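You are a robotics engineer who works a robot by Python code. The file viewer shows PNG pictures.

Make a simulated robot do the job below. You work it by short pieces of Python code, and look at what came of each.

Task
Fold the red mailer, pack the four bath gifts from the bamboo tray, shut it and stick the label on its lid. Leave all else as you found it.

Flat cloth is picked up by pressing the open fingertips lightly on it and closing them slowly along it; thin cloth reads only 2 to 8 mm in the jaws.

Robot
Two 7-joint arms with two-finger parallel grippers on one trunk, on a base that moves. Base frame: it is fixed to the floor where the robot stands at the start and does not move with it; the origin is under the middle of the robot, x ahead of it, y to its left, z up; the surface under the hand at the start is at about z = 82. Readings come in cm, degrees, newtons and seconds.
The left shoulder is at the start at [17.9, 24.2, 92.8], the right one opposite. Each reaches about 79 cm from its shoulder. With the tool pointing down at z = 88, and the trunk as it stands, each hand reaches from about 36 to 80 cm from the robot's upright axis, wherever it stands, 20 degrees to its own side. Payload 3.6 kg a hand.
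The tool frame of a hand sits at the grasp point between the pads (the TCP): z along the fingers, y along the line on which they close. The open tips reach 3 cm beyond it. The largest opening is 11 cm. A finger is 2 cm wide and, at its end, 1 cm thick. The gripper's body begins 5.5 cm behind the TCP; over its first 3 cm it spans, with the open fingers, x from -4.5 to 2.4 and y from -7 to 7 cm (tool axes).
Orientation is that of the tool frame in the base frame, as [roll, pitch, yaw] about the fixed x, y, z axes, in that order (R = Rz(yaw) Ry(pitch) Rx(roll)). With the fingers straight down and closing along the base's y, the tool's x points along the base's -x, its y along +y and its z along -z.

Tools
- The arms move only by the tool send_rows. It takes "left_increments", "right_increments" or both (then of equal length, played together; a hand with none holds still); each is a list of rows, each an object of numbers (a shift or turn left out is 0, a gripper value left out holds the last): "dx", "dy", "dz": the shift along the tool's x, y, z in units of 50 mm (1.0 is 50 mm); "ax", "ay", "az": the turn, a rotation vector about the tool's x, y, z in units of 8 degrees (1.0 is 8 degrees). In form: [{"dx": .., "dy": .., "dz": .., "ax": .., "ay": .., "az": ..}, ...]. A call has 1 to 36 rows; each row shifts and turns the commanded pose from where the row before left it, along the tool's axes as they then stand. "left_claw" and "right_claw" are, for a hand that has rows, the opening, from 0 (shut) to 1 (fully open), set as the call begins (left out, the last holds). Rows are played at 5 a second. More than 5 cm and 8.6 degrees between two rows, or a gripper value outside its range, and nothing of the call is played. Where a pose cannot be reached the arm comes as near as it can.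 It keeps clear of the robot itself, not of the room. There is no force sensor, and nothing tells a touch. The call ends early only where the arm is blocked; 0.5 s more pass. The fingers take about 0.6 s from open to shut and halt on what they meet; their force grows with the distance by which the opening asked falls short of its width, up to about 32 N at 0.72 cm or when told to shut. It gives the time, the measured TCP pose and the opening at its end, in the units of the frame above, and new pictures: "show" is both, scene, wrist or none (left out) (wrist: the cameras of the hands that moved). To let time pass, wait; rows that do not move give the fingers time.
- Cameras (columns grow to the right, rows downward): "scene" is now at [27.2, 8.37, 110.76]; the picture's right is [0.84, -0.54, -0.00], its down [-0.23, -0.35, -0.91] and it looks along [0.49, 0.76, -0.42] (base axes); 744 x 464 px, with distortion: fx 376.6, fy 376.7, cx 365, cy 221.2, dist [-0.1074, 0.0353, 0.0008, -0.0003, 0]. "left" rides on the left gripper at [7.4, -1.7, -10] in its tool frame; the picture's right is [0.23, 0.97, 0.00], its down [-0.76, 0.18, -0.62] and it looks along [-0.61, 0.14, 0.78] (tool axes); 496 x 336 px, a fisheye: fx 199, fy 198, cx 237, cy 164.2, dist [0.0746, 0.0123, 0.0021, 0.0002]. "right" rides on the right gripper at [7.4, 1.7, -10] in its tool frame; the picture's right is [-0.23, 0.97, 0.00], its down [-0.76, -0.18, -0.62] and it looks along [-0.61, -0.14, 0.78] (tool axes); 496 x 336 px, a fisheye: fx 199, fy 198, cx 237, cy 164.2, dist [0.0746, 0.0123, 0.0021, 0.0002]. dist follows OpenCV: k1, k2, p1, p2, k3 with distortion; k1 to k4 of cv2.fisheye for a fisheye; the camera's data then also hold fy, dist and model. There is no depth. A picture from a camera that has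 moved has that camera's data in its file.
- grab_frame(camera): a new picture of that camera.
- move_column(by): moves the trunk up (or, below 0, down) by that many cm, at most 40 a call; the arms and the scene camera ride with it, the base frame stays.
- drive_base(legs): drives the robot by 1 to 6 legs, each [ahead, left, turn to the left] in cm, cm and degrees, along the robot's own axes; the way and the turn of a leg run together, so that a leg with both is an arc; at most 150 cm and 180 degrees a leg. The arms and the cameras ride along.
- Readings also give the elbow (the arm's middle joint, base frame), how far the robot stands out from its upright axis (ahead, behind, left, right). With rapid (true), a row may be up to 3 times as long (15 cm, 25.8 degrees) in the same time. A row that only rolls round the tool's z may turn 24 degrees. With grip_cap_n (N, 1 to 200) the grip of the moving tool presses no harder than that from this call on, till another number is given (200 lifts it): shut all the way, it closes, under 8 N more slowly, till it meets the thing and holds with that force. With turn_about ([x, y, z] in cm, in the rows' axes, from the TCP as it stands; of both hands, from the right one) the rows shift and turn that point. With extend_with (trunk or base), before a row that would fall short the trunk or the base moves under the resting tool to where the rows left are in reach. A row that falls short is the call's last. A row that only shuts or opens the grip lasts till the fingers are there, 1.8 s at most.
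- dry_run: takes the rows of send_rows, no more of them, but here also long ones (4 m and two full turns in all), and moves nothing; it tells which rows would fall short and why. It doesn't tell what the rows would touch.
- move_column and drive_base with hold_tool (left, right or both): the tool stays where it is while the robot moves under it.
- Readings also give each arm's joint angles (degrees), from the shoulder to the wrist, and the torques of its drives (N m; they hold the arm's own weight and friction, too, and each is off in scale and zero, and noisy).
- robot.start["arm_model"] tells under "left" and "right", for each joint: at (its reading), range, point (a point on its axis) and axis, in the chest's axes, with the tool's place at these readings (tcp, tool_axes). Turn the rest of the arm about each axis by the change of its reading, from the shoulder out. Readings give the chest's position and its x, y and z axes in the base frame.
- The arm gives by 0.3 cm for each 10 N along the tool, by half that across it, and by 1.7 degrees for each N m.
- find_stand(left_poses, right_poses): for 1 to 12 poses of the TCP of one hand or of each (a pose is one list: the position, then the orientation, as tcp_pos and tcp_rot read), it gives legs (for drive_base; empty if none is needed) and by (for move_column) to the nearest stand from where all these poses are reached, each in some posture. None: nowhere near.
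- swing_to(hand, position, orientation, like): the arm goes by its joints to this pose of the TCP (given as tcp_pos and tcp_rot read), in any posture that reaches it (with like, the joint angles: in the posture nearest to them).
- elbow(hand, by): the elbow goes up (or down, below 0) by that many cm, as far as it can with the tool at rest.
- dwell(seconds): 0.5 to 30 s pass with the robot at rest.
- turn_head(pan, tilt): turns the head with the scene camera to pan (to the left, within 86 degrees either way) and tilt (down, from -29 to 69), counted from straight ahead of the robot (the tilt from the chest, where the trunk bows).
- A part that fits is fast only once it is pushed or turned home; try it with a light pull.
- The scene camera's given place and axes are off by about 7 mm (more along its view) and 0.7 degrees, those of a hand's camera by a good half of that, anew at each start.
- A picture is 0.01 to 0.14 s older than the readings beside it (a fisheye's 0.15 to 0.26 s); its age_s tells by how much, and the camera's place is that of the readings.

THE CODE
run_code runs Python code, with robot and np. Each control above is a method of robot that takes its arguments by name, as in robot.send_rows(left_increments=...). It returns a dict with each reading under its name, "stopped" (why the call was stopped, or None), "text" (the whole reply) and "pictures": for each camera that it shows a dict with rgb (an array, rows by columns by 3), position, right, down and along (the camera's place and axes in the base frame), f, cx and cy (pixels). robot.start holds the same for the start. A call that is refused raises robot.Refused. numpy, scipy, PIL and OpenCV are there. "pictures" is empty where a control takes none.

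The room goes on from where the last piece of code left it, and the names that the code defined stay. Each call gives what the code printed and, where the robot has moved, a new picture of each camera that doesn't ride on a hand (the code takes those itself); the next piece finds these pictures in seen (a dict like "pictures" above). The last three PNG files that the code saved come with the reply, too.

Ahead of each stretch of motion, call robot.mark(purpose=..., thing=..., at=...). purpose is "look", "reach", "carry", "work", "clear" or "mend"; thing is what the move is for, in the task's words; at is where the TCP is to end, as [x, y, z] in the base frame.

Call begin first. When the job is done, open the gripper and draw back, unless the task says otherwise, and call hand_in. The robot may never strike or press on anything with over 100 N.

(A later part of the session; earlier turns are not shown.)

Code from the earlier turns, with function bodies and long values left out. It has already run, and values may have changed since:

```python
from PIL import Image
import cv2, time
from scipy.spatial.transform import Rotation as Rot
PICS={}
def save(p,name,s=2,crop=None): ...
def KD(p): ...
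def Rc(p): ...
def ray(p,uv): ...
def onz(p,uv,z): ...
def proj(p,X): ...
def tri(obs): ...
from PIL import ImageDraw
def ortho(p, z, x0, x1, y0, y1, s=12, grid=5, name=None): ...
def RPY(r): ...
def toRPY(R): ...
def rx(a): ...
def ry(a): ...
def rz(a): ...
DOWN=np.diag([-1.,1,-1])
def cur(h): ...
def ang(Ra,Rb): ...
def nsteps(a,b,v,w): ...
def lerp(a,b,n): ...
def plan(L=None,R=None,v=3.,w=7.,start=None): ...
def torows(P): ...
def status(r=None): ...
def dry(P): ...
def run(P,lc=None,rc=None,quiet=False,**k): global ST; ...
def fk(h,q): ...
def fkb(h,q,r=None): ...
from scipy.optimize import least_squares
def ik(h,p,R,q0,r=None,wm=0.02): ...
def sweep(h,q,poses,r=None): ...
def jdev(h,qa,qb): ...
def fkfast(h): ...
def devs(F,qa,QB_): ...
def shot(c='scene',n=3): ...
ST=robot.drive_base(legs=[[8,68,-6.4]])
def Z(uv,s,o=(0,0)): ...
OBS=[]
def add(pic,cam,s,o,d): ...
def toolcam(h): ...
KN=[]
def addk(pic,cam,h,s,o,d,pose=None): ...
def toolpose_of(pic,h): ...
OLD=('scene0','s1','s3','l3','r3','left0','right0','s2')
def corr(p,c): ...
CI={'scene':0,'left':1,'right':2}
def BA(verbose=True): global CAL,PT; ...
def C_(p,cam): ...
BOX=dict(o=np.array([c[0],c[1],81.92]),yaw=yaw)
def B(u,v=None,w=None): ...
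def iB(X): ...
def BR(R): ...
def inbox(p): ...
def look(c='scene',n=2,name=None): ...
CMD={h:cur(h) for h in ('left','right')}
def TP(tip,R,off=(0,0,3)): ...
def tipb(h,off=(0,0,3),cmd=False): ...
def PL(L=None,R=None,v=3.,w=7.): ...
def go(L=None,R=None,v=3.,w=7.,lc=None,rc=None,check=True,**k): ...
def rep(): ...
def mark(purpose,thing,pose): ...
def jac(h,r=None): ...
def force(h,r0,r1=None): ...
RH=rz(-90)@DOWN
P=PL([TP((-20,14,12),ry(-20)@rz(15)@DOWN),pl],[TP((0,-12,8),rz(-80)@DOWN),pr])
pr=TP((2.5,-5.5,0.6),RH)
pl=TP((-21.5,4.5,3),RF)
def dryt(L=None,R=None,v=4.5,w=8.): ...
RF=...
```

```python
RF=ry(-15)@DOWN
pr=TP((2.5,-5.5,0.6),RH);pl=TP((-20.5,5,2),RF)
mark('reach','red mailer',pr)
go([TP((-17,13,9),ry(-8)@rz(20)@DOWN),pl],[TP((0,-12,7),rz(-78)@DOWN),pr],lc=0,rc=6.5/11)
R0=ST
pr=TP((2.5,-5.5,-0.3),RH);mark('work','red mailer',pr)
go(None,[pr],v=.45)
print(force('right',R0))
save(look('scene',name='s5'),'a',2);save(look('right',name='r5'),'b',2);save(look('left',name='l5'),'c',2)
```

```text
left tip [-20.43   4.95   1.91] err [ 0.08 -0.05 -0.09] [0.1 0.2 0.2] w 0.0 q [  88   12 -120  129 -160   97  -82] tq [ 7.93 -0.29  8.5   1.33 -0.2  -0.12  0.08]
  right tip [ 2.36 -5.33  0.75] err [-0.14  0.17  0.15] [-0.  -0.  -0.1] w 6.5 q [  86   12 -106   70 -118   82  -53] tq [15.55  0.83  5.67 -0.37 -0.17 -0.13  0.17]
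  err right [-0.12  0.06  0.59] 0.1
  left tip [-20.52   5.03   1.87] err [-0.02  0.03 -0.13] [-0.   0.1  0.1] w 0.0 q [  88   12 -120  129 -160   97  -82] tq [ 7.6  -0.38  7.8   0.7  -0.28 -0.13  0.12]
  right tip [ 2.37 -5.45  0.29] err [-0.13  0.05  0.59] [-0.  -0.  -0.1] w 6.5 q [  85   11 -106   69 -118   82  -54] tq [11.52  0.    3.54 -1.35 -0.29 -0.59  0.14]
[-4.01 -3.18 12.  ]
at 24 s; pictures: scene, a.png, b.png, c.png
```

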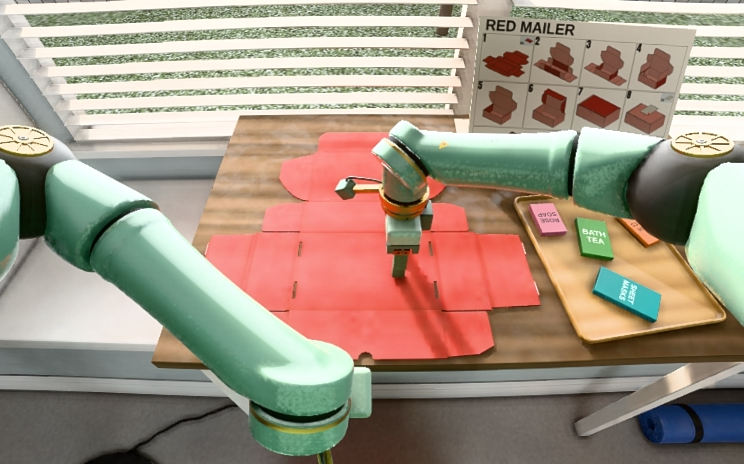

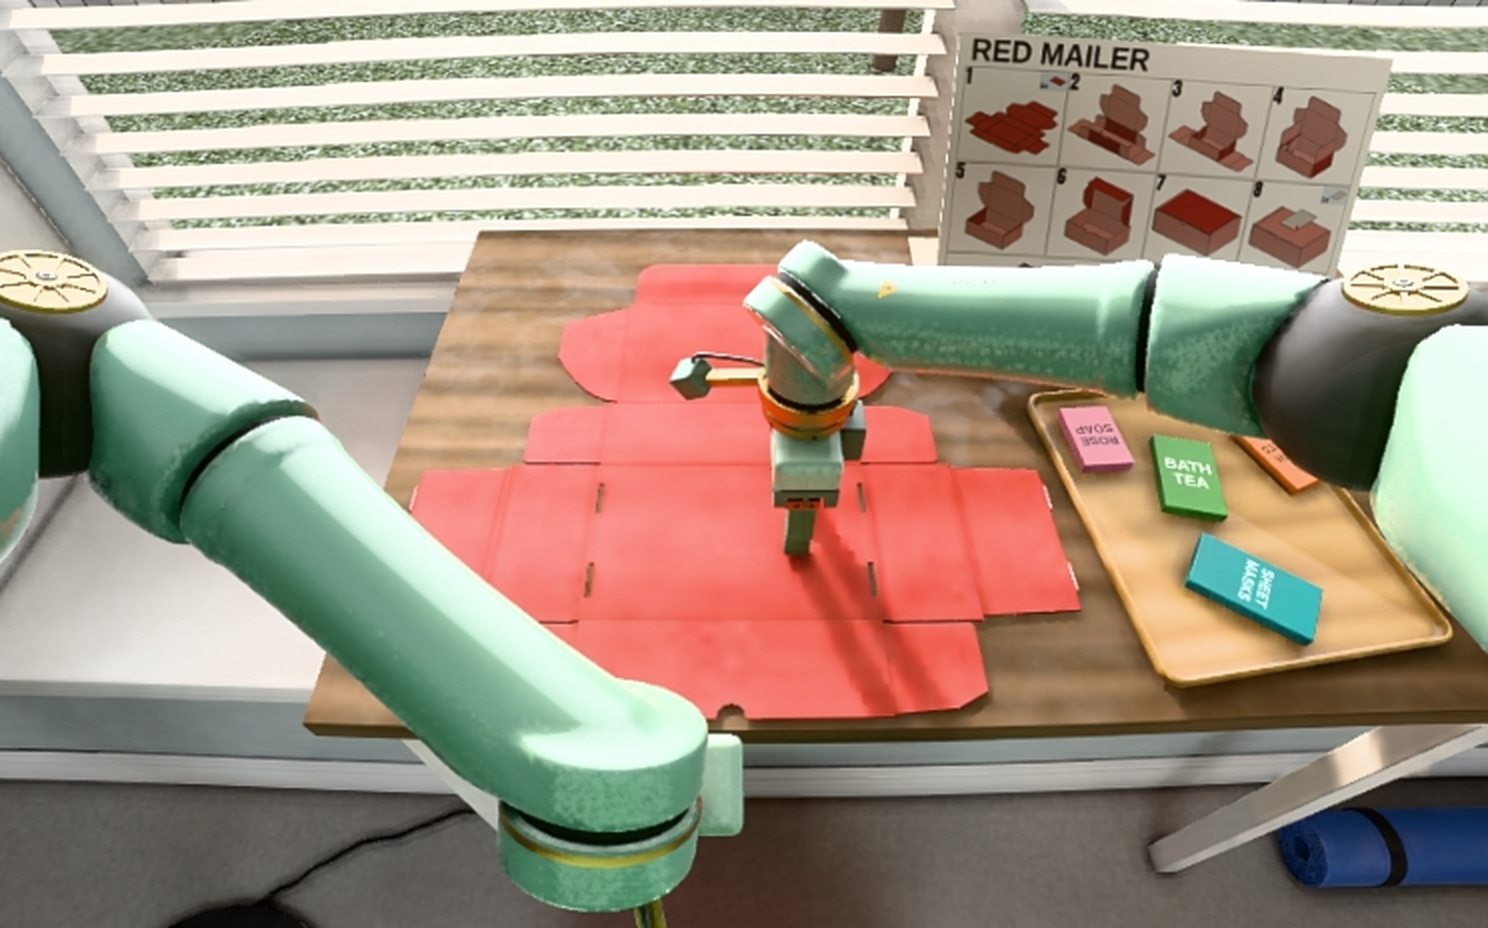

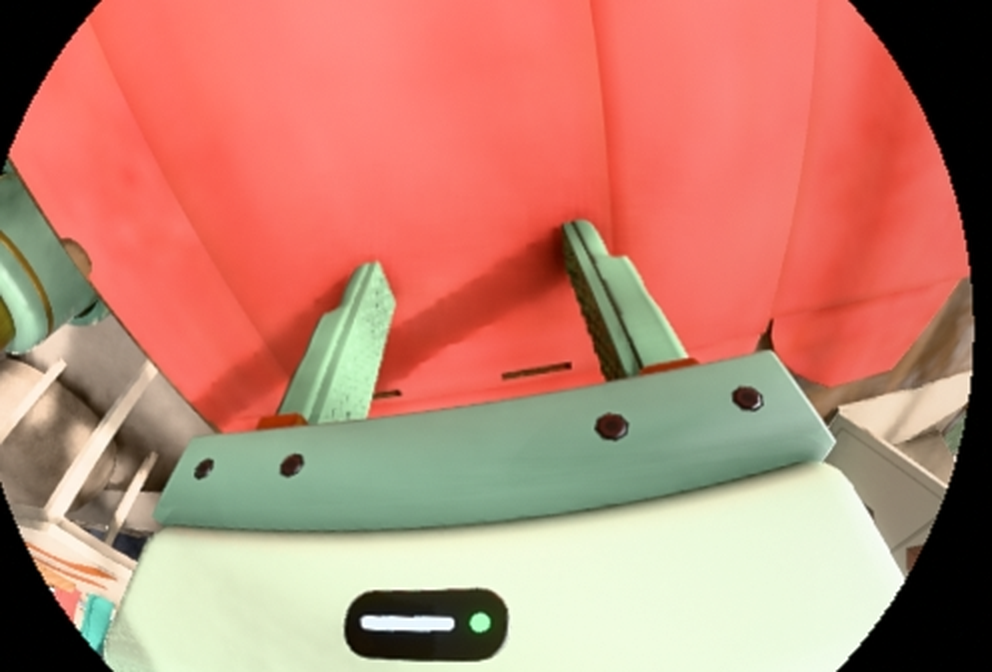

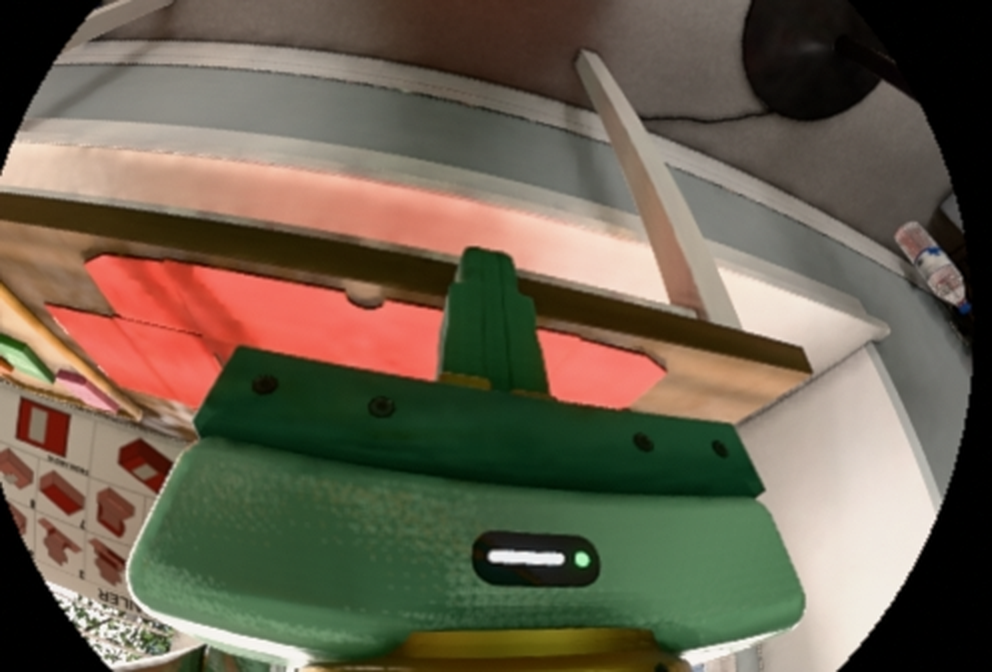

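```python
CMD['right']=(CMD['right'][0]+BR(np.eye(3))@np.array([-.13,.1,.15]),CMD['right'][1])
CMD['left']=(CMD['left'][0]+BR(np.eye(3))@np.array([.03,0,-.11]),CMD['left'][1])
BOX['o'][2]=82.2
T0=dict(o=BOX['o'].copy(),yaw=BOX['yaw'])   # fixed table frame
t=tipb('right',cmd=True);print(t)
pr=TP((t[0]-3,t[1]+4.5,-0.33),RH);pl=TP((-20.5,9.5,-1.6),RF)
mark('work','red mailer',pr)
go([pl],[pr],v=1.0)
print(force('right',R0))
PICS['s6']=shot();PICS['l6']=shot('left');PICS['r6']=shot('right')
ortho(inbox(C_(PICS['s6'],'scene')),-.28,-22,38,-32,36,18,5,'a');save(PICS['l6'],'b',2.5)
```

```text
[ 2.37 -5.4  -0.43]
  err right [ 0.16 -0.29  0.42] 0.2
  left tip [-20.38   9.46  -1.65] err [ 0.13 -0.04 -0.05] [0.1 0.2 0.2] w 0.0 q [  91   16 -132  131 -163   86  -73] tq [ 8.18 -0.06  6.81  0.98 -0.17 -0.1   0.09]
  right tip [-0.45 -1.18  0.09] err [ 0.18 -0.27  0.42] [-0.2  0.  -0.1] w 6.5 q [  85    7 -106   73 -120   83  -46] tq [ 9.89 -2.02  3.86  0.74  0.44 -0.54  0.17]
[ 1.09 -6.19 12.14]
at 26 s; pictures: scene, a.png, b.png
```

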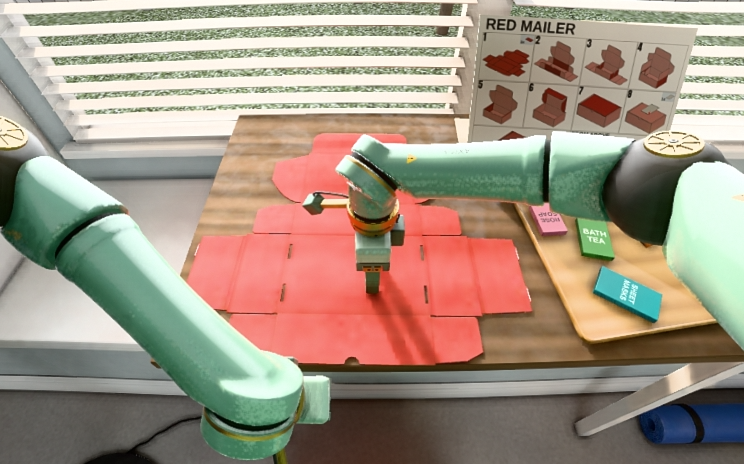

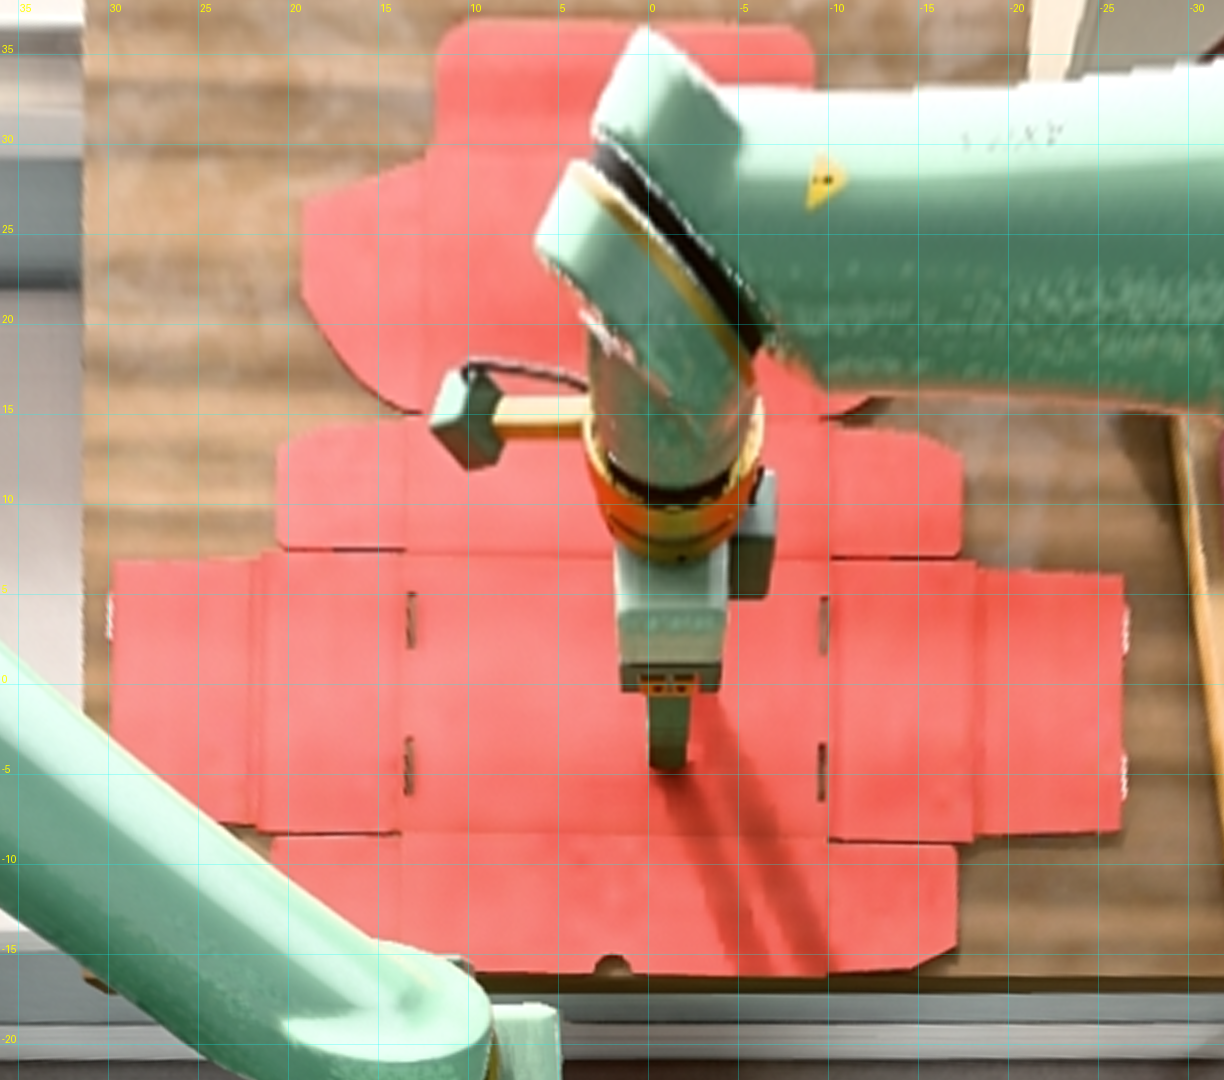

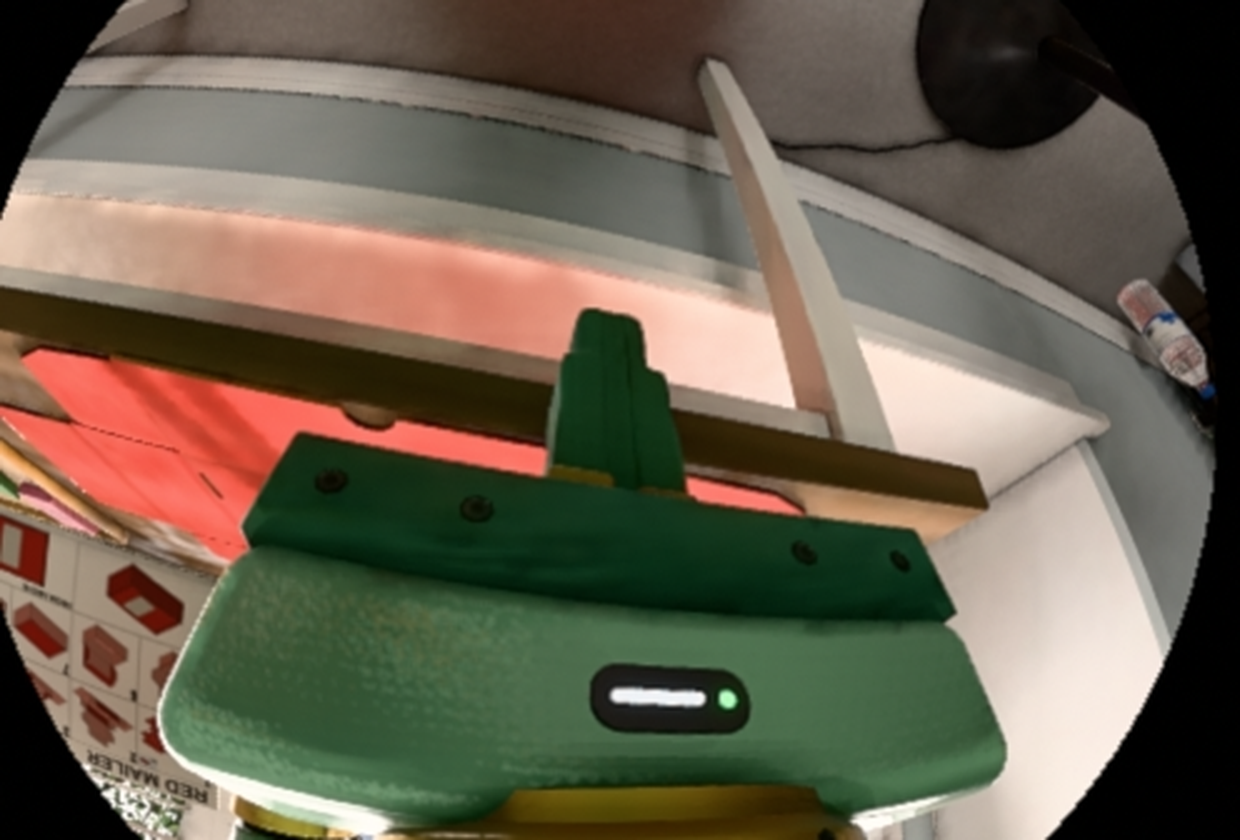

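```python
t=tipb('right',cmd=True)
pr=TP((t[0]-2.0,t[1]+2.4,-0.5),RH)
mark('work','red mailer',pr)
go(None,[TP((t[0]-.1,t[1]+.1,-0.5),RH),pr],v=.28)
print(force('right',R0))
PICS['s7']=shot()
ortho(inbox(C_(PICS['s7'],'scene')),-.28,-22,38,-32,36,18,5,'a');
```

```text
err right [ 0.28 -0.22  0.64] 0.2
  left tip [-20.38   9.44  -1.63] err [ 0.13 -0.07 -0.03] [0.1 0.2 0.2] w 0.0 q [  91   16 -132  131 -163   86  -73] tq [ 8.01 -0.5   7.09  1.32 -0.2  -0.04  0.1 ]
  right tip [-2.32  1.31  0.14] err [ 0.3  -0.19  0.64] [ 0.  -0.1  0.1] w 6.5 q [  85    4 -106   74 -121   84  -42] tq [ 8.11 -2.88  3.25  0.81  0.33 -0.88  0.37]
[ 0.78 -8.98 17.21]
at 29 s; pictures: scene, a.png
```

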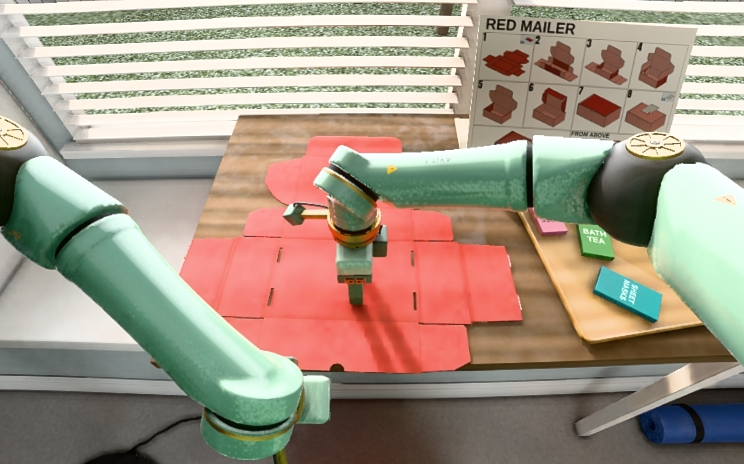

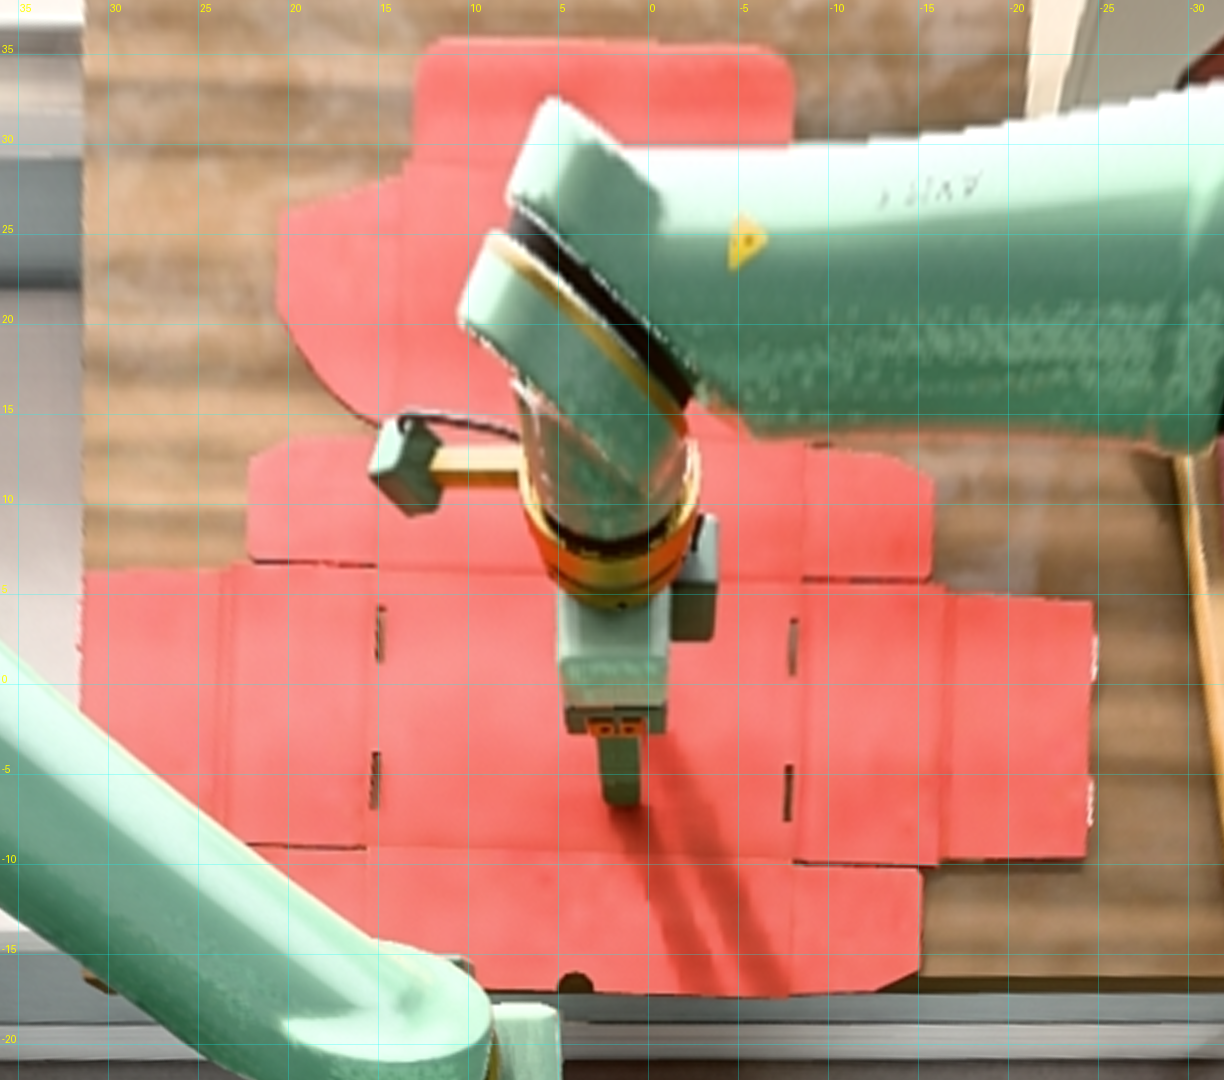

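```python
t=tipb('right',cmd=True)
pr=TP((t[0]-1.5,t[1]+1.5,-0.5),RH)
mark('work','red mailer',pr)
go(None,[pr],v=.27)
t=tipb('right',cmd=True)
pr=TP((0.3,-0.5,-0.45),RH)
mark('reach','red mailer',pr)
go(None,[TP((t[0]+.3,t[1]-.3,0.9),RH),TP((0.3,-0.5,0.7),RH),pr],v=[1.5,3,.6])
PICS['s8']=shot();PICS['l8']=shot('left');PICS['r8']=shot('right')
ortho(inbox(C_(PICS['s8'],'scene')),-.28,-22,38,-32,36,18,5,'a');save(PICS['l8'],'b',2.5);save(PICS['r8'],'c',2.5)
```

```text
err right [ 0.23 -0.15  0.57] 0.2
  left tip [-20.38   9.44  -1.62] err [ 0.13 -0.07 -0.02] [0.1 0.1 0.2] w 0.0 q [  91   16 -132  131 -163   86  -73] tq [ 7.91 -0.24  6.9   1.16 -0.28 -0.03  0.11]
  right tip [-3.88  2.87  0.07] err [ 0.25 -0.13  0.57] [ 0.  -0.1  0.1] w 6.49 q [  85    3 -106   76 -122   84  -39] tq [ 8.31 -3.06  3.44  0.55  0.46 -0.52  0.21]
  err right [ 0.18 -0.01  0.59] 0.2
  left tip [-20.37   9.49  -1.61] err [ 0.13 -0.02 -0.01] [-0.   0.1  0.1] w 0.0 q [  91   16 -132  131 -163   86  -73] tq [ 7.59 -0.66  6.86  0.9  -0.31 -0.12  0.12]
  right tip [ 0.49 -0.48  0.14] err [0.18 0.01 0.59] [ 0.1 -0.1 -0.1] w 6.51 q [  85    5 -106   69 -119   83  -48] tq [ 9.98 -0.42  2.95 -0.42  0.   -0.14  0.08]
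at 32 s; pictures: scene, a.png, b.png, c.png
```

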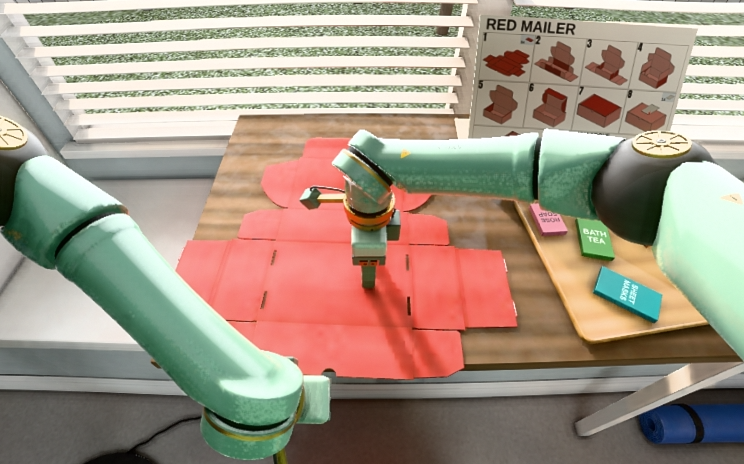

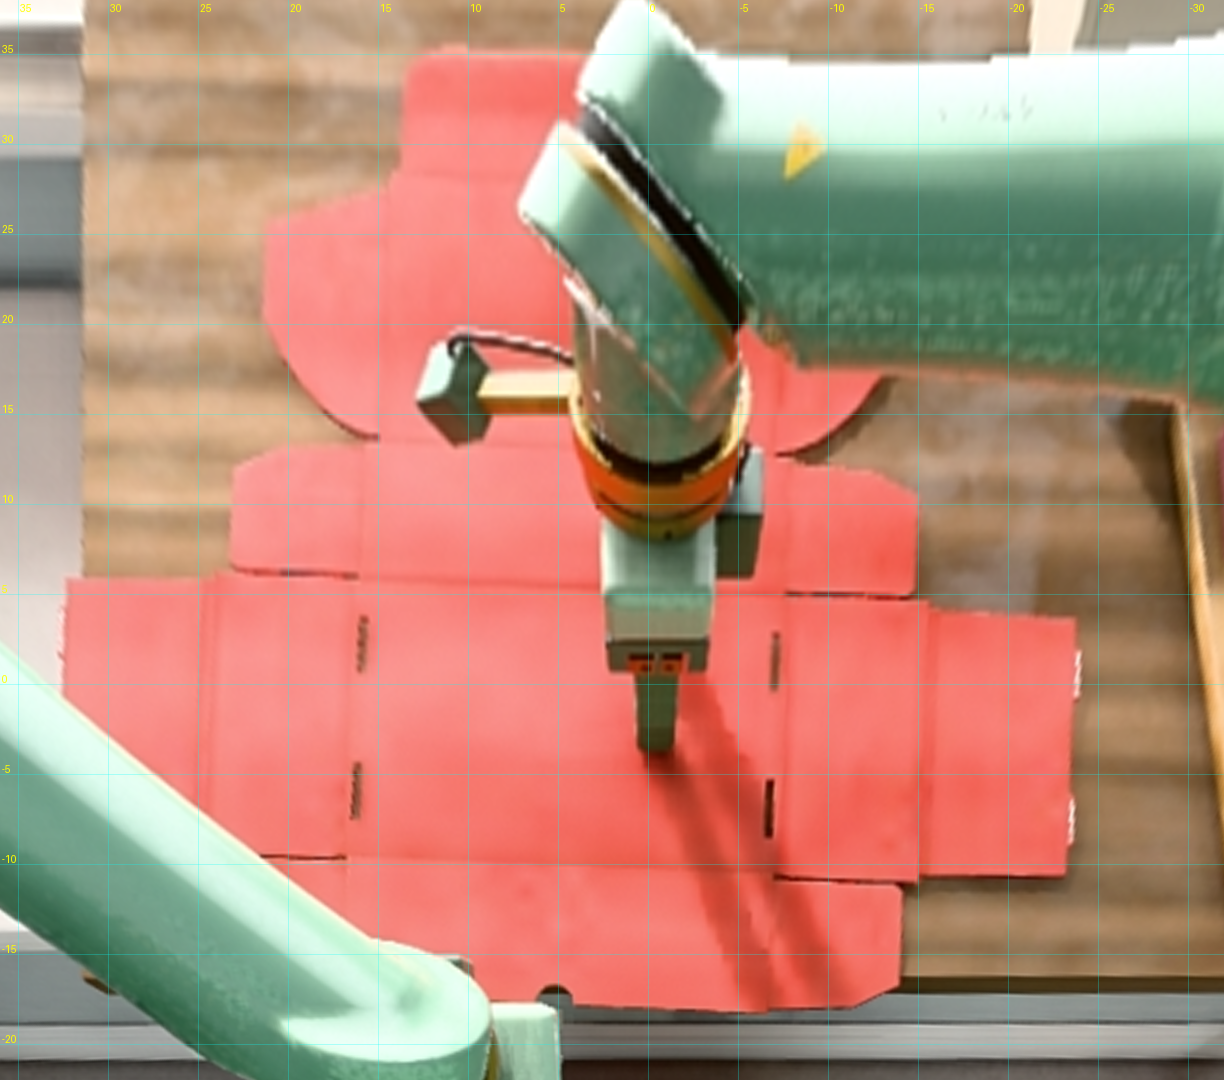

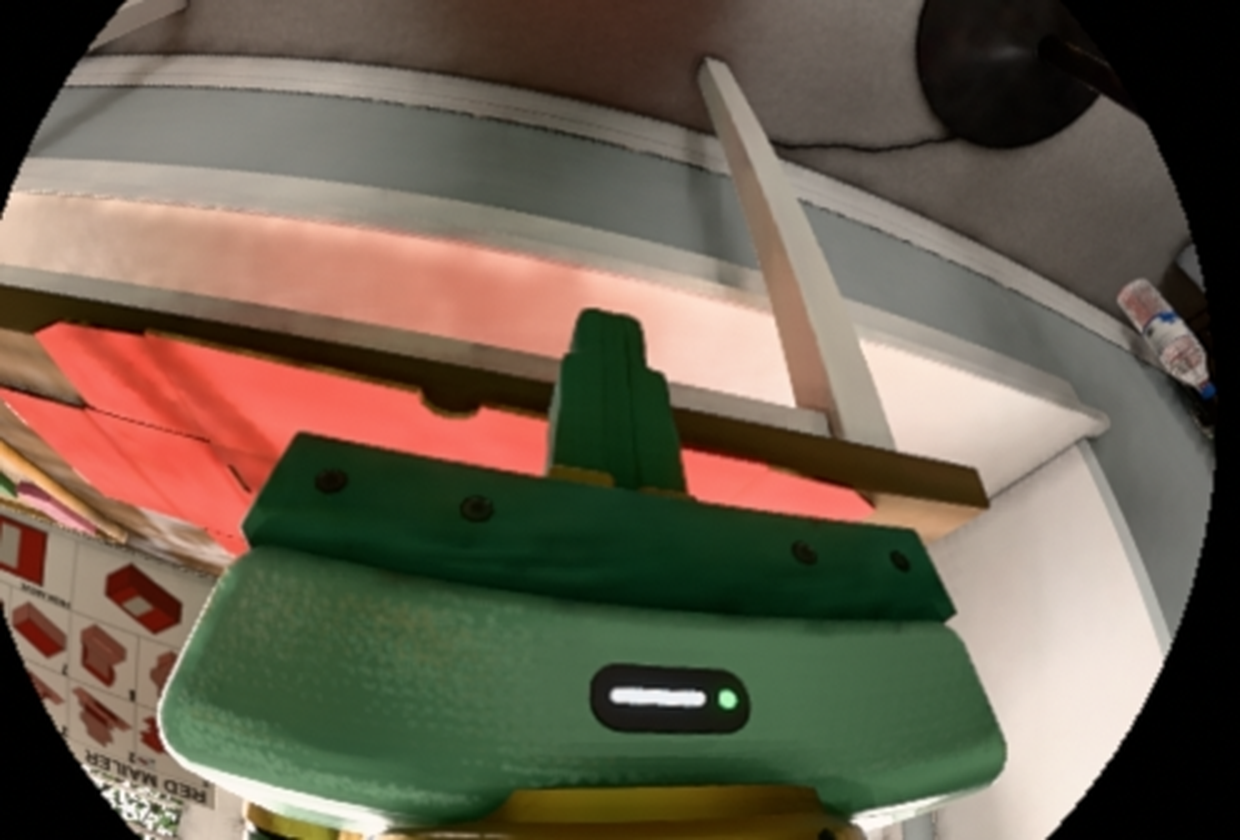

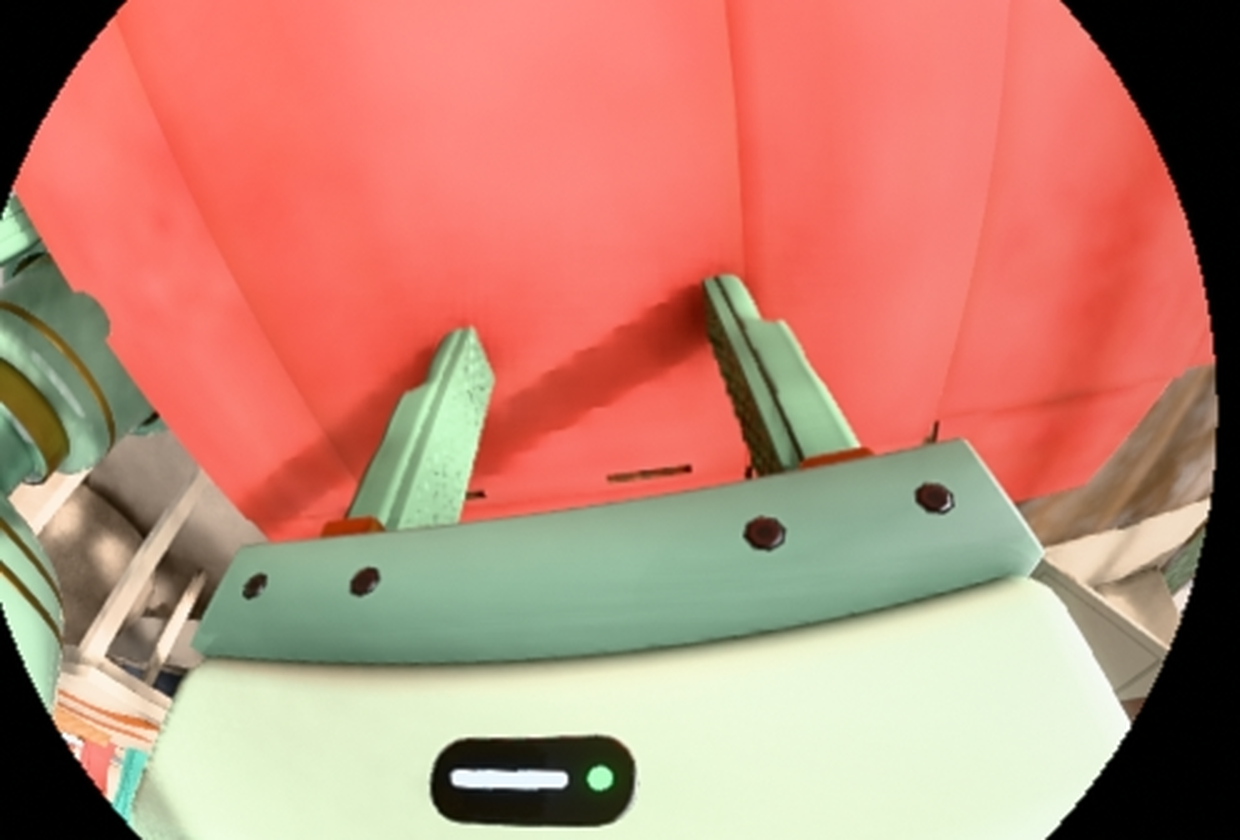

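```python
def o2px(p,z,x1,y1,s,pts): # ortho pixel (col,row) -> picture pixel
    return proj(p,[(x1-r/s,y1-c/s,z) for c,r in pts])
p8=inbox(C_(PICS['s8'],'scene'))
px=o2px(p8,-.28,38,36,18,[(362,644),(355,791),(775,662),(769,809),(655,752)])
for n,uv in zip(['8LB','8LF','8RB','8RF'],px): pass
t,R=cur('right');KN.append(('s8','scene',t+R@np.array([0,-4.2,2.95]),tuple(px[4])))
add('r8','right',2.5,(0,0),{'8RB':(650,473)})
OBS.append(('s8','scene','8RB',tuple(px[2])))
add('r5','right',2,(0,0),{'sRB':(537,371)})
add('l5','left',2,(0,0),{'eRF':(86,264),'eLF':(667,371)})
OBS=[o for o in OBS if o[2]!='bLB']
ZP={n:82.2 for n in ['sLB','sLF','sRB','sRF','bLF','bRF','bRB','8RB','oLF','oRF','eLF','eRF','eLB2','eRB2','dL2','dR2']}
import inspect
def BA():
    global CAL,PT
    names=sorted({o[2] for o in OBS});pics=sorted({o[0] for o in OBS}|{k[0] for k in KN})
    X0=np.array([tri([(PICS[o[0]],o[3]) for o in OBS if o[2]==n])[0] for n in names])
    def unpack(x): return x[:18].reshape(3,6),x[18:21],x[21:21+6*len(pics)].reshape(-1,6),x[21+6*len(pics):].reshape(-1,3)
    camof={o[0]:o[1] for o in OBS+KN}
    def f(x):
        C,so,pp,X=unpack(x);res=[];PC={}
        for i,pic in enumerate(pics):
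            q=corr(PICS[pic],C[CI[camof[pic]]]+pp[i])
            if pic in OLD:
                Rr=rz(so[2]);q['position']=Rr@q['position']+[so[0],so[1],0]
                for k in ('right','down','along'): q[k]=Rr@q[k]
            PC[pic]=q
        for pic in pics:
            oo=[o for o in OBS if o[0]==pic]
            if oo: res.append(((proj(PC[pic],X[[names.index(o[2]) for o in oo]])-np.array([o[3] for o in oo]))/.6).ravel())
            kk=[k for k in KN if k[0]==pic]
            if kk: res.append(((proj(PC[pic],[k[2] for k in kk])-np.array([k[3] for k in kk]))/(0.9 if camof[pic]=='scene' else 1.3)).ravel())
        res.append(np.array([(X[names.index(n)][2]-z)/.06 for n,z in ZP.items() if n in names]))
        res.append((C/np.array([[.5,.5,1,.5,.5,.5],[.3,.3,.6,.3,.3,.3],[.3,.3,.6,.3,.3,.3]])).ravel());res.append(so/[.3,.3,.2]);res.append((pp/[.05,.05,.05,.08,.08,.08]).ravel())
        return np.concatenate(res)
    s=least_squares(f,np.r_[np.zeros(21+6*len(pics)),X0.ravel()],loss='soft_l1')
    C,so,pp,X=unpack(s.x);CAL={c:C[i] for c,i in CI.items()};PT=dict(zip(names,X))
    print('rms',np.sqrt(np.mean(s.fun**2)),CAL,so)
for k,cam in (('r5','right'),('l5','left')): PICS[k]=corr(PICS[k],-CAL[cam])
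BA()
for n in PT: print(n,iB(PT[n]))
S=onz(C_(PICS['s8'],'scene'),px[:4],82.2);print(iB(S))
def setbox(S):
    c=S.mean(0);d=S[0]+S[1]-S[2]-S[3];BOX['o']=np.array([c[0],c[1],82.2]);BOX['yaw']=np.degrees(np.arctan2(-d[0],d[1]));print(BOX)
setbox(S);print(iB(S));rep()
ortho(inbox(C_(PICS['l8'],'left')),0,-20,0,-20,20,30,5,'a');
```

```text
rms 0.573740861442984 {'scene': array([ 0.47, -0.07,  1.14,  0.03, -0.36, -0.38]), 'left': array([-0.16,  0.05, -0.77, -0.25, -0.12, -0.1 ]), 'right': array([-0.04,  0.23,  0.49,  0.21,  0.29, -0.14])} [-0.06  0.05 -0.  ]
8RB [ 1.19 -6.96 -0.01]
bLF [-7.86 11.86 -0.  ]
bRB [  7.81 -11.86  -0.01]
bRF [ -7.79 -11.91  -0.05]
cLF [-7.01 28.01 -0.32]
cRB [  7.01 -27.79  -0.03]
cRF [ -7.08 -27.89  -0.07]
dL2 [26.84 17.78  0.01]
dR2 [ 27.04 -17.7    0.  ]
eLB2 [13.38 19.03 -0.  ]
eLF [-13.68  18.86  -0.01]
eRB2 [ 13.5  -18.88   0.01]
eRF [-13.66 -18.96  -0.02]
oLF [-7.87 19.76 -0.01]
oRF [ -7.83 -19.81   0.  ]
sLB [ 3.98 11.38  0.01]
sLF [-4.16 11.44  0.  ]
sRB [  4.01 -11.42   0.01]
sRF [ -4.13 -11.42   0.  ]
[[ 2.19 15.82 -0.  ]
 [-5.96 16.2   0.  ]
 [ 1.18 -7.03  0.  ]
 [-6.97 -6.7   0.  ]]
{'o': array([59.55, 66.39, 82.2 ]), 'yaw': np.float64(-8.340636225005708)}
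[[  4.08  11.44  -0.  ]
 [ -4.08  11.46   0.  ]
 [  4.08 -11.44   0.  ]
 [ -4.08 -11.46   0.  ]]
  left tip [-18.18   4.12  -1.61] err [ 0.13 -0.01 -0.01] [-0.   0.1  0.1] w 0.0 q [  91   16 -132  131 -163   86  -73] tq [ 7.59 -0.66  6.86  0.9  -0.31 -0.12  0.12]
  right tip [ 3.1  -4.93  0.14] err [0.18 0.02 0.59] [ 0.1 -0.1 -0.1] w 6.51 q [  85    5 -106   69 -119   83  -48] tq [ 9.98 -0.42  2.95 -0.42  0.   -0.14  0.08]
at 32 s; pictures: a.png
```

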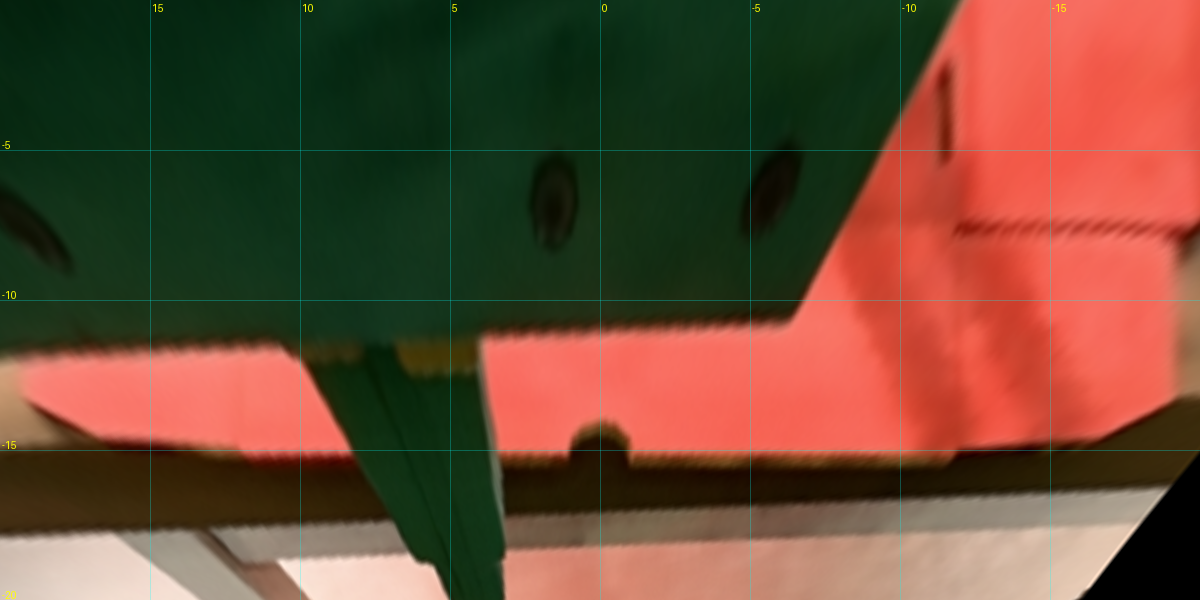

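```python
RF=ry(-15)@DOWN
def fw(th,r,ov,v=4.5):
    a=np.radians(th);return TP((-7.7-r*np.cos(a),v,-0.1+r*np.sin(a)),RF,(-1,0,3-ov))
L0=ST
W=[fw(0,7.7,1.35),fw(0,7.25,1.35),fw(5,7.1,1.4),fw(12,7.05,1.5),fw(22,7.05,1.6),fw(35,7.1,1.7)]
mark('work','red mailer front wall',W[-1])
go(W,None,v=[1.2,.5,.7,1,1.4,1.8])
print(force('left',L0))
save(look('right'),'a',2);save(look('left'),'b',2)
```

```text
left tip [-14.12   4.78   2.06] err [-0.06  0.27 -0.01] [-0.   0.4  0.2] w 0.0 q [  99   20 -129  130 -152   80  -82] tq [10.38  0.26 10.41 -1.1  -2.04 -0.31  0.16]
  right tip [ 3.3  -4.94  0.16] err [0.38 0.01 0.61] [ 0.1 -0.1 -0.2] w 6.45 q [  85    5 -106   68 -119   83  -48] tq [ 9.61 -0.21  2.41  0.76  0.4   0.27  0.11]
[-6.65  3.26 -4.42]
at 34 s; pictures: scene, a.png, b.png
```

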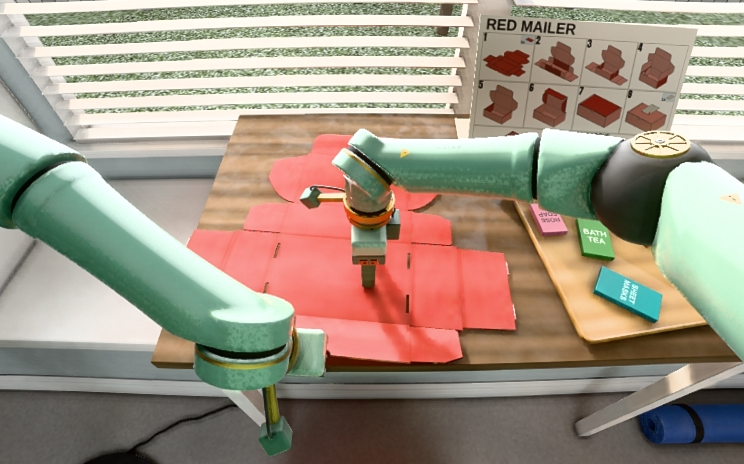

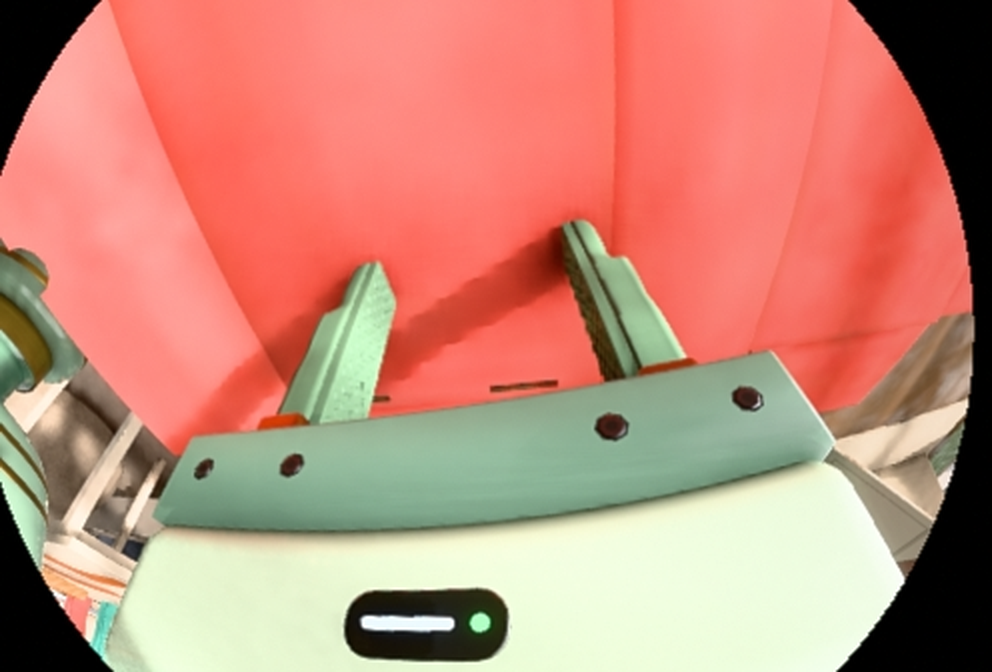

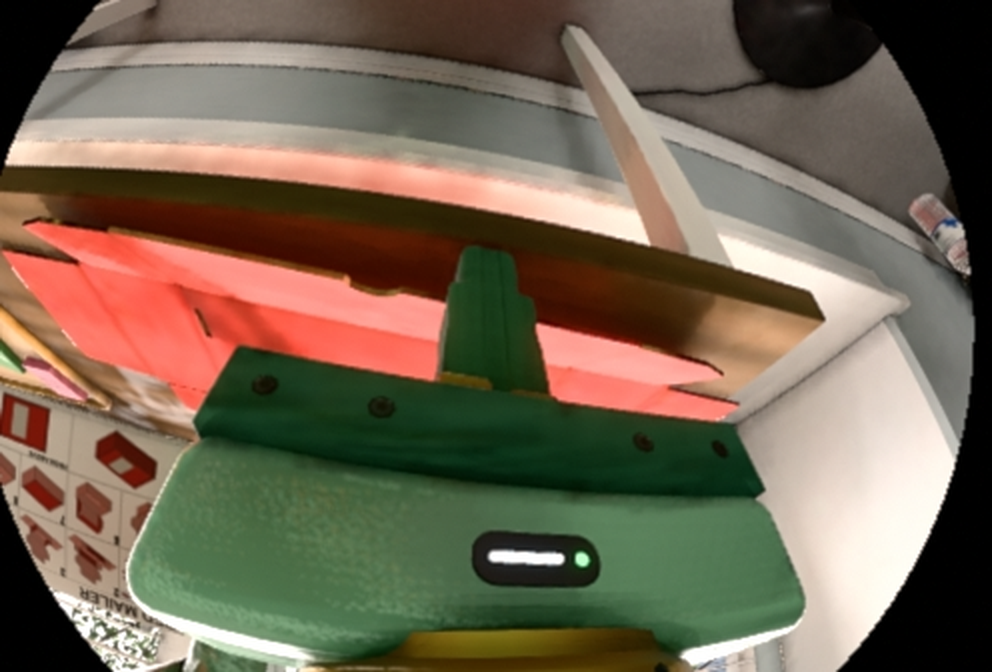

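```python
ANG=dict(F=0,Bk=0,eFL=0,eFR=0,eBL=0,eBR=0,sL=0,sR=0,tL=0,tR=0,iL=0,iR=0,lid=0,dL=0,dR=0,tuck=0)
def hinge(p,ax,a):
    R=Rot.from_rotvec(np.array(ax,float)*np.radians(a)).as_matrix();T=np.eye(4);T[:3,:3]=R;T[:3,3]=np.array(p)-R@np.array(p);return T
def model(A=None):
    A={**ANG,**(A or {})};T={};Pn={}
    T['base']=np.eye(4);Pn['base']=[(-7.7,-12.1),(-7.7,12.1),(7.7,12.1),(7.7,-12.1)]
    T['F']=hinge((-7.7,0,0),(0,1,0),A['F']);Pn['F']=[(-7.7,-11.87),(-15.2,-11.87),(-15.2,-1),(-14.2,-.6),(-14.2,.6),(-15.2,1),(-15.2,11.87),(-7.7,11.87)]
    T['Bk']=hinge((7.7,0,0),(0,-1,0),A['Bk']);Pn['Bk']=[(7.7,-11.87),(15.3,-11.87),(15.3,11.87),(7.7,11.87)]
    T['lid']=T['Bk']@hinge((15.3,0,0),(0,-1,0),A['lid']);Pn['lid']=[(15.3,-11),(29.4,-11),(30.3,-10.5),(30.3,10.5),(29.4,11),(15.3,11)]
    T['tuck']=T['lid']@hinge((30.3,0,0),(0,-1,0),A['tuck']);Pn['tuck']=[(30.3,-10.5),(35.5,-10.5),(37.2,-8.8),(37.2,8.8),(35.5,10.5),(30.3,10.5)]
    for s,n in ((1,'L'),(-1,'R')):
        m=lambda L:[(a,s*b) for a,b in L]
        T['eF'+n]=T['F']@hinge((0,s*11.87,0),(s,0,0),A['eF'+n]);Pn['eF'+n]=m([(-7.95,11.87),(-7.95,18.92),(-13.6,18.92),(-14.8,16.5),(-15.0,11.87)])
        T['eB'+n]=T['Bk']@hinge((0,s*11.87,0),(s,0,0),A['eB'+n]);Pn['eB'+n]=m([(7.95,11.87),(7.95,18.92),(13.6,18.92),(14.8,16.5),(15.0,11.87)])
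        T['s'+n]=hinge((0,s*12.1,0),(s,0,0),A['s'+n]);Pn['s'+n]=m([(-7.75,12.1),(-7.75,19.75),(7.75,19.75),(7.75,12.1)])
        T['t'+n]=T['s'+n]@hinge((0,s*19.75,0),(s,0,0),A['t'+n]);Pn['t'+n]=m([(-7.35,19.75),(-7.35,20.4),(7.35,20.4),(7.35,19.75)])
        T['i'+n]=T['t'+n]@hinge((0,s*20.4,0),(s,0,0),A['i'+n]);Pn['i'+n]=m([(-7.35,20.4),(-7.05,27.9),(7.05,27.9),(7.35,20.4)])
        T['d'+n]=T['lid']@hinge((0,s*11,0),(s,0,0),A['d'+n]);Pn['d'+n]=m([(15.6,11),(16.2,13.2),(18,15.4),(21.9,17.7),(27,17.7),(29.4,11)])
        for k,u in (('B',4.08),('F',-4.08)):
            T['slot'+n+k]=np.eye(4);Pn['slot'+n+k]=m([(u-1.6,11.45),(u+1.6,11.45)])
    return {k:(np.c_[np.array(Pn[k]),np.zeros(len(Pn[k])),np.ones(len(Pn[k]))]@T[k].T)[:,:3] for k in Pn},T
def overlay(p,name,s=3,crop=None,A=None,only=None,col=(0,255,255,200)):
    im=Image.fromarray(p['rgb']);crop=crop or (0,0,im.width,im.height);im=im.crop(crop);im=im.resize((int(im.width*s),int(im.height*s)),Image.LANCZOS);d=ImageDraw.Draw(im,'RGBA')
    M,_=model(A)
    for k,Pn in M.items():
        if only and k not in only: continue
        pts=np.concatenate([np.linspace(a,b,8) for a,b in zip(Pn,np.roll(Pn,-1,0))]);uv=(proj(p,B(pts))+.5-crop[:2])*s
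        d.line([tuple(x) for x in uv],fill=col,width=1)
    im.save(name+'.png')
def findslots(p,which=('LB','LF','RB','RF'),rad=(2.9,1.3)):
    q=inbox(p);out={}
    for n in which:
        u=4.08 if n[1]=='B' else -4.08;v=11.45 if n[0]=='L' else -11.45
        im=np.array(ortho(q,0,u-rad[0],u+rad[0],v-rad[1],v+rad[1],20,0))[...,0].astype(np.float32)
        k=-np.ones((64,9),np.float32);k=np.c_[np.ones((64,5),np.float32)*.9,k,np.ones((64,5),np.float32)*.9];k=np.r_[np.full((6,19),0,np.float32),k,np.full((6,19),0,np.float32)];k[:6,5:14]=1;k[-6:,5:14]=1;k-=k.mean()
        r=cv2.matchTemplate(im,k,cv2.TM_CCOEFF_NORMED);i,j=np.unravel_index(r.argmax(),r.shape)
        out[n]=(np.array([u+rad[0]-(i+38)/20,v+rad[1]-(j+9.5)/20,0]),round(float(r.max()),2))
    return out
def refit(nom,meas):
    nom=np.array(nom,float)[:,:2];meas=np.array(meas,float)[:,:2];a=nom-nom.mean(0);b=meas-meas.mean(0)
    th=np.arctan2(np.sum(a[:,0]*b[:,1]-a[:,1]*b[:,0]),np.sum(a*b));R=rz(np.degrees(th))[:2,:2];t=meas.mean(0)-R@nom.mean(0)
    print('shift',t,'turn',round(np.degrees(th),2),'resid',np.abs(nom@R.T+t-meas).max().round(2))
    BOX['o']=B(t[0],t[1],0);BOX['yaw']+=np.degrees(th)
def refit_slots(p,which=('LB','LF','RB','RF'),thr=.55):
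    o=findslots(p,which);print(o);g=[n for n in o if o[n][1]>thr]
    refit([(4.08 if n[1]=='B' else -4.08,11.45 if n[0]=='L' else -11.45) for n in g],[o[n][0] for n in g])
s9=look('scene',name='s9');l9=look('left',name='l9');r9=look('right',name='r9')
refit_slots(s9,('LB','RB','RF'))
ANG['F']=30
overlay(s9,'a',3.5,(160,120,560,400));overlay(l9,'b',3);overlay(r9,'c',3);rep()
```

```text
{'LB': (array([ 5.08, 11.18,  0.  ]), 0.58), 'RB': (array([  4.43, -11.67,   0.  ]), 0.76), 'RF': (array([ -3.73, -11.22,   0.  ]), 0.8)}
shift [ 0.69 -0.05] turn -1.83 resid 0.14
  left tip [-14.96   4.35   2.06] err [-0.07  0.27 -0.01] [-0.   0.4  0.2] w 0.0 q [  99   20 -129  130 -152   80  -82] tq [10.38  0.26 10.41 -1.1  -2.04 -0.31  0.16]
  right tip [ 2.76 -4.8   0.16] err [0.38 0.02 0.61] [ 0.1 -0.1 -0.2] w 6.45 q [  85    5 -106   68 -119   83  -48] tq [ 9.61 -0.21  2.41  0.76  0.4   0.27  0.11]
at 34 s; pictures: a.png, b.png, c.png
```

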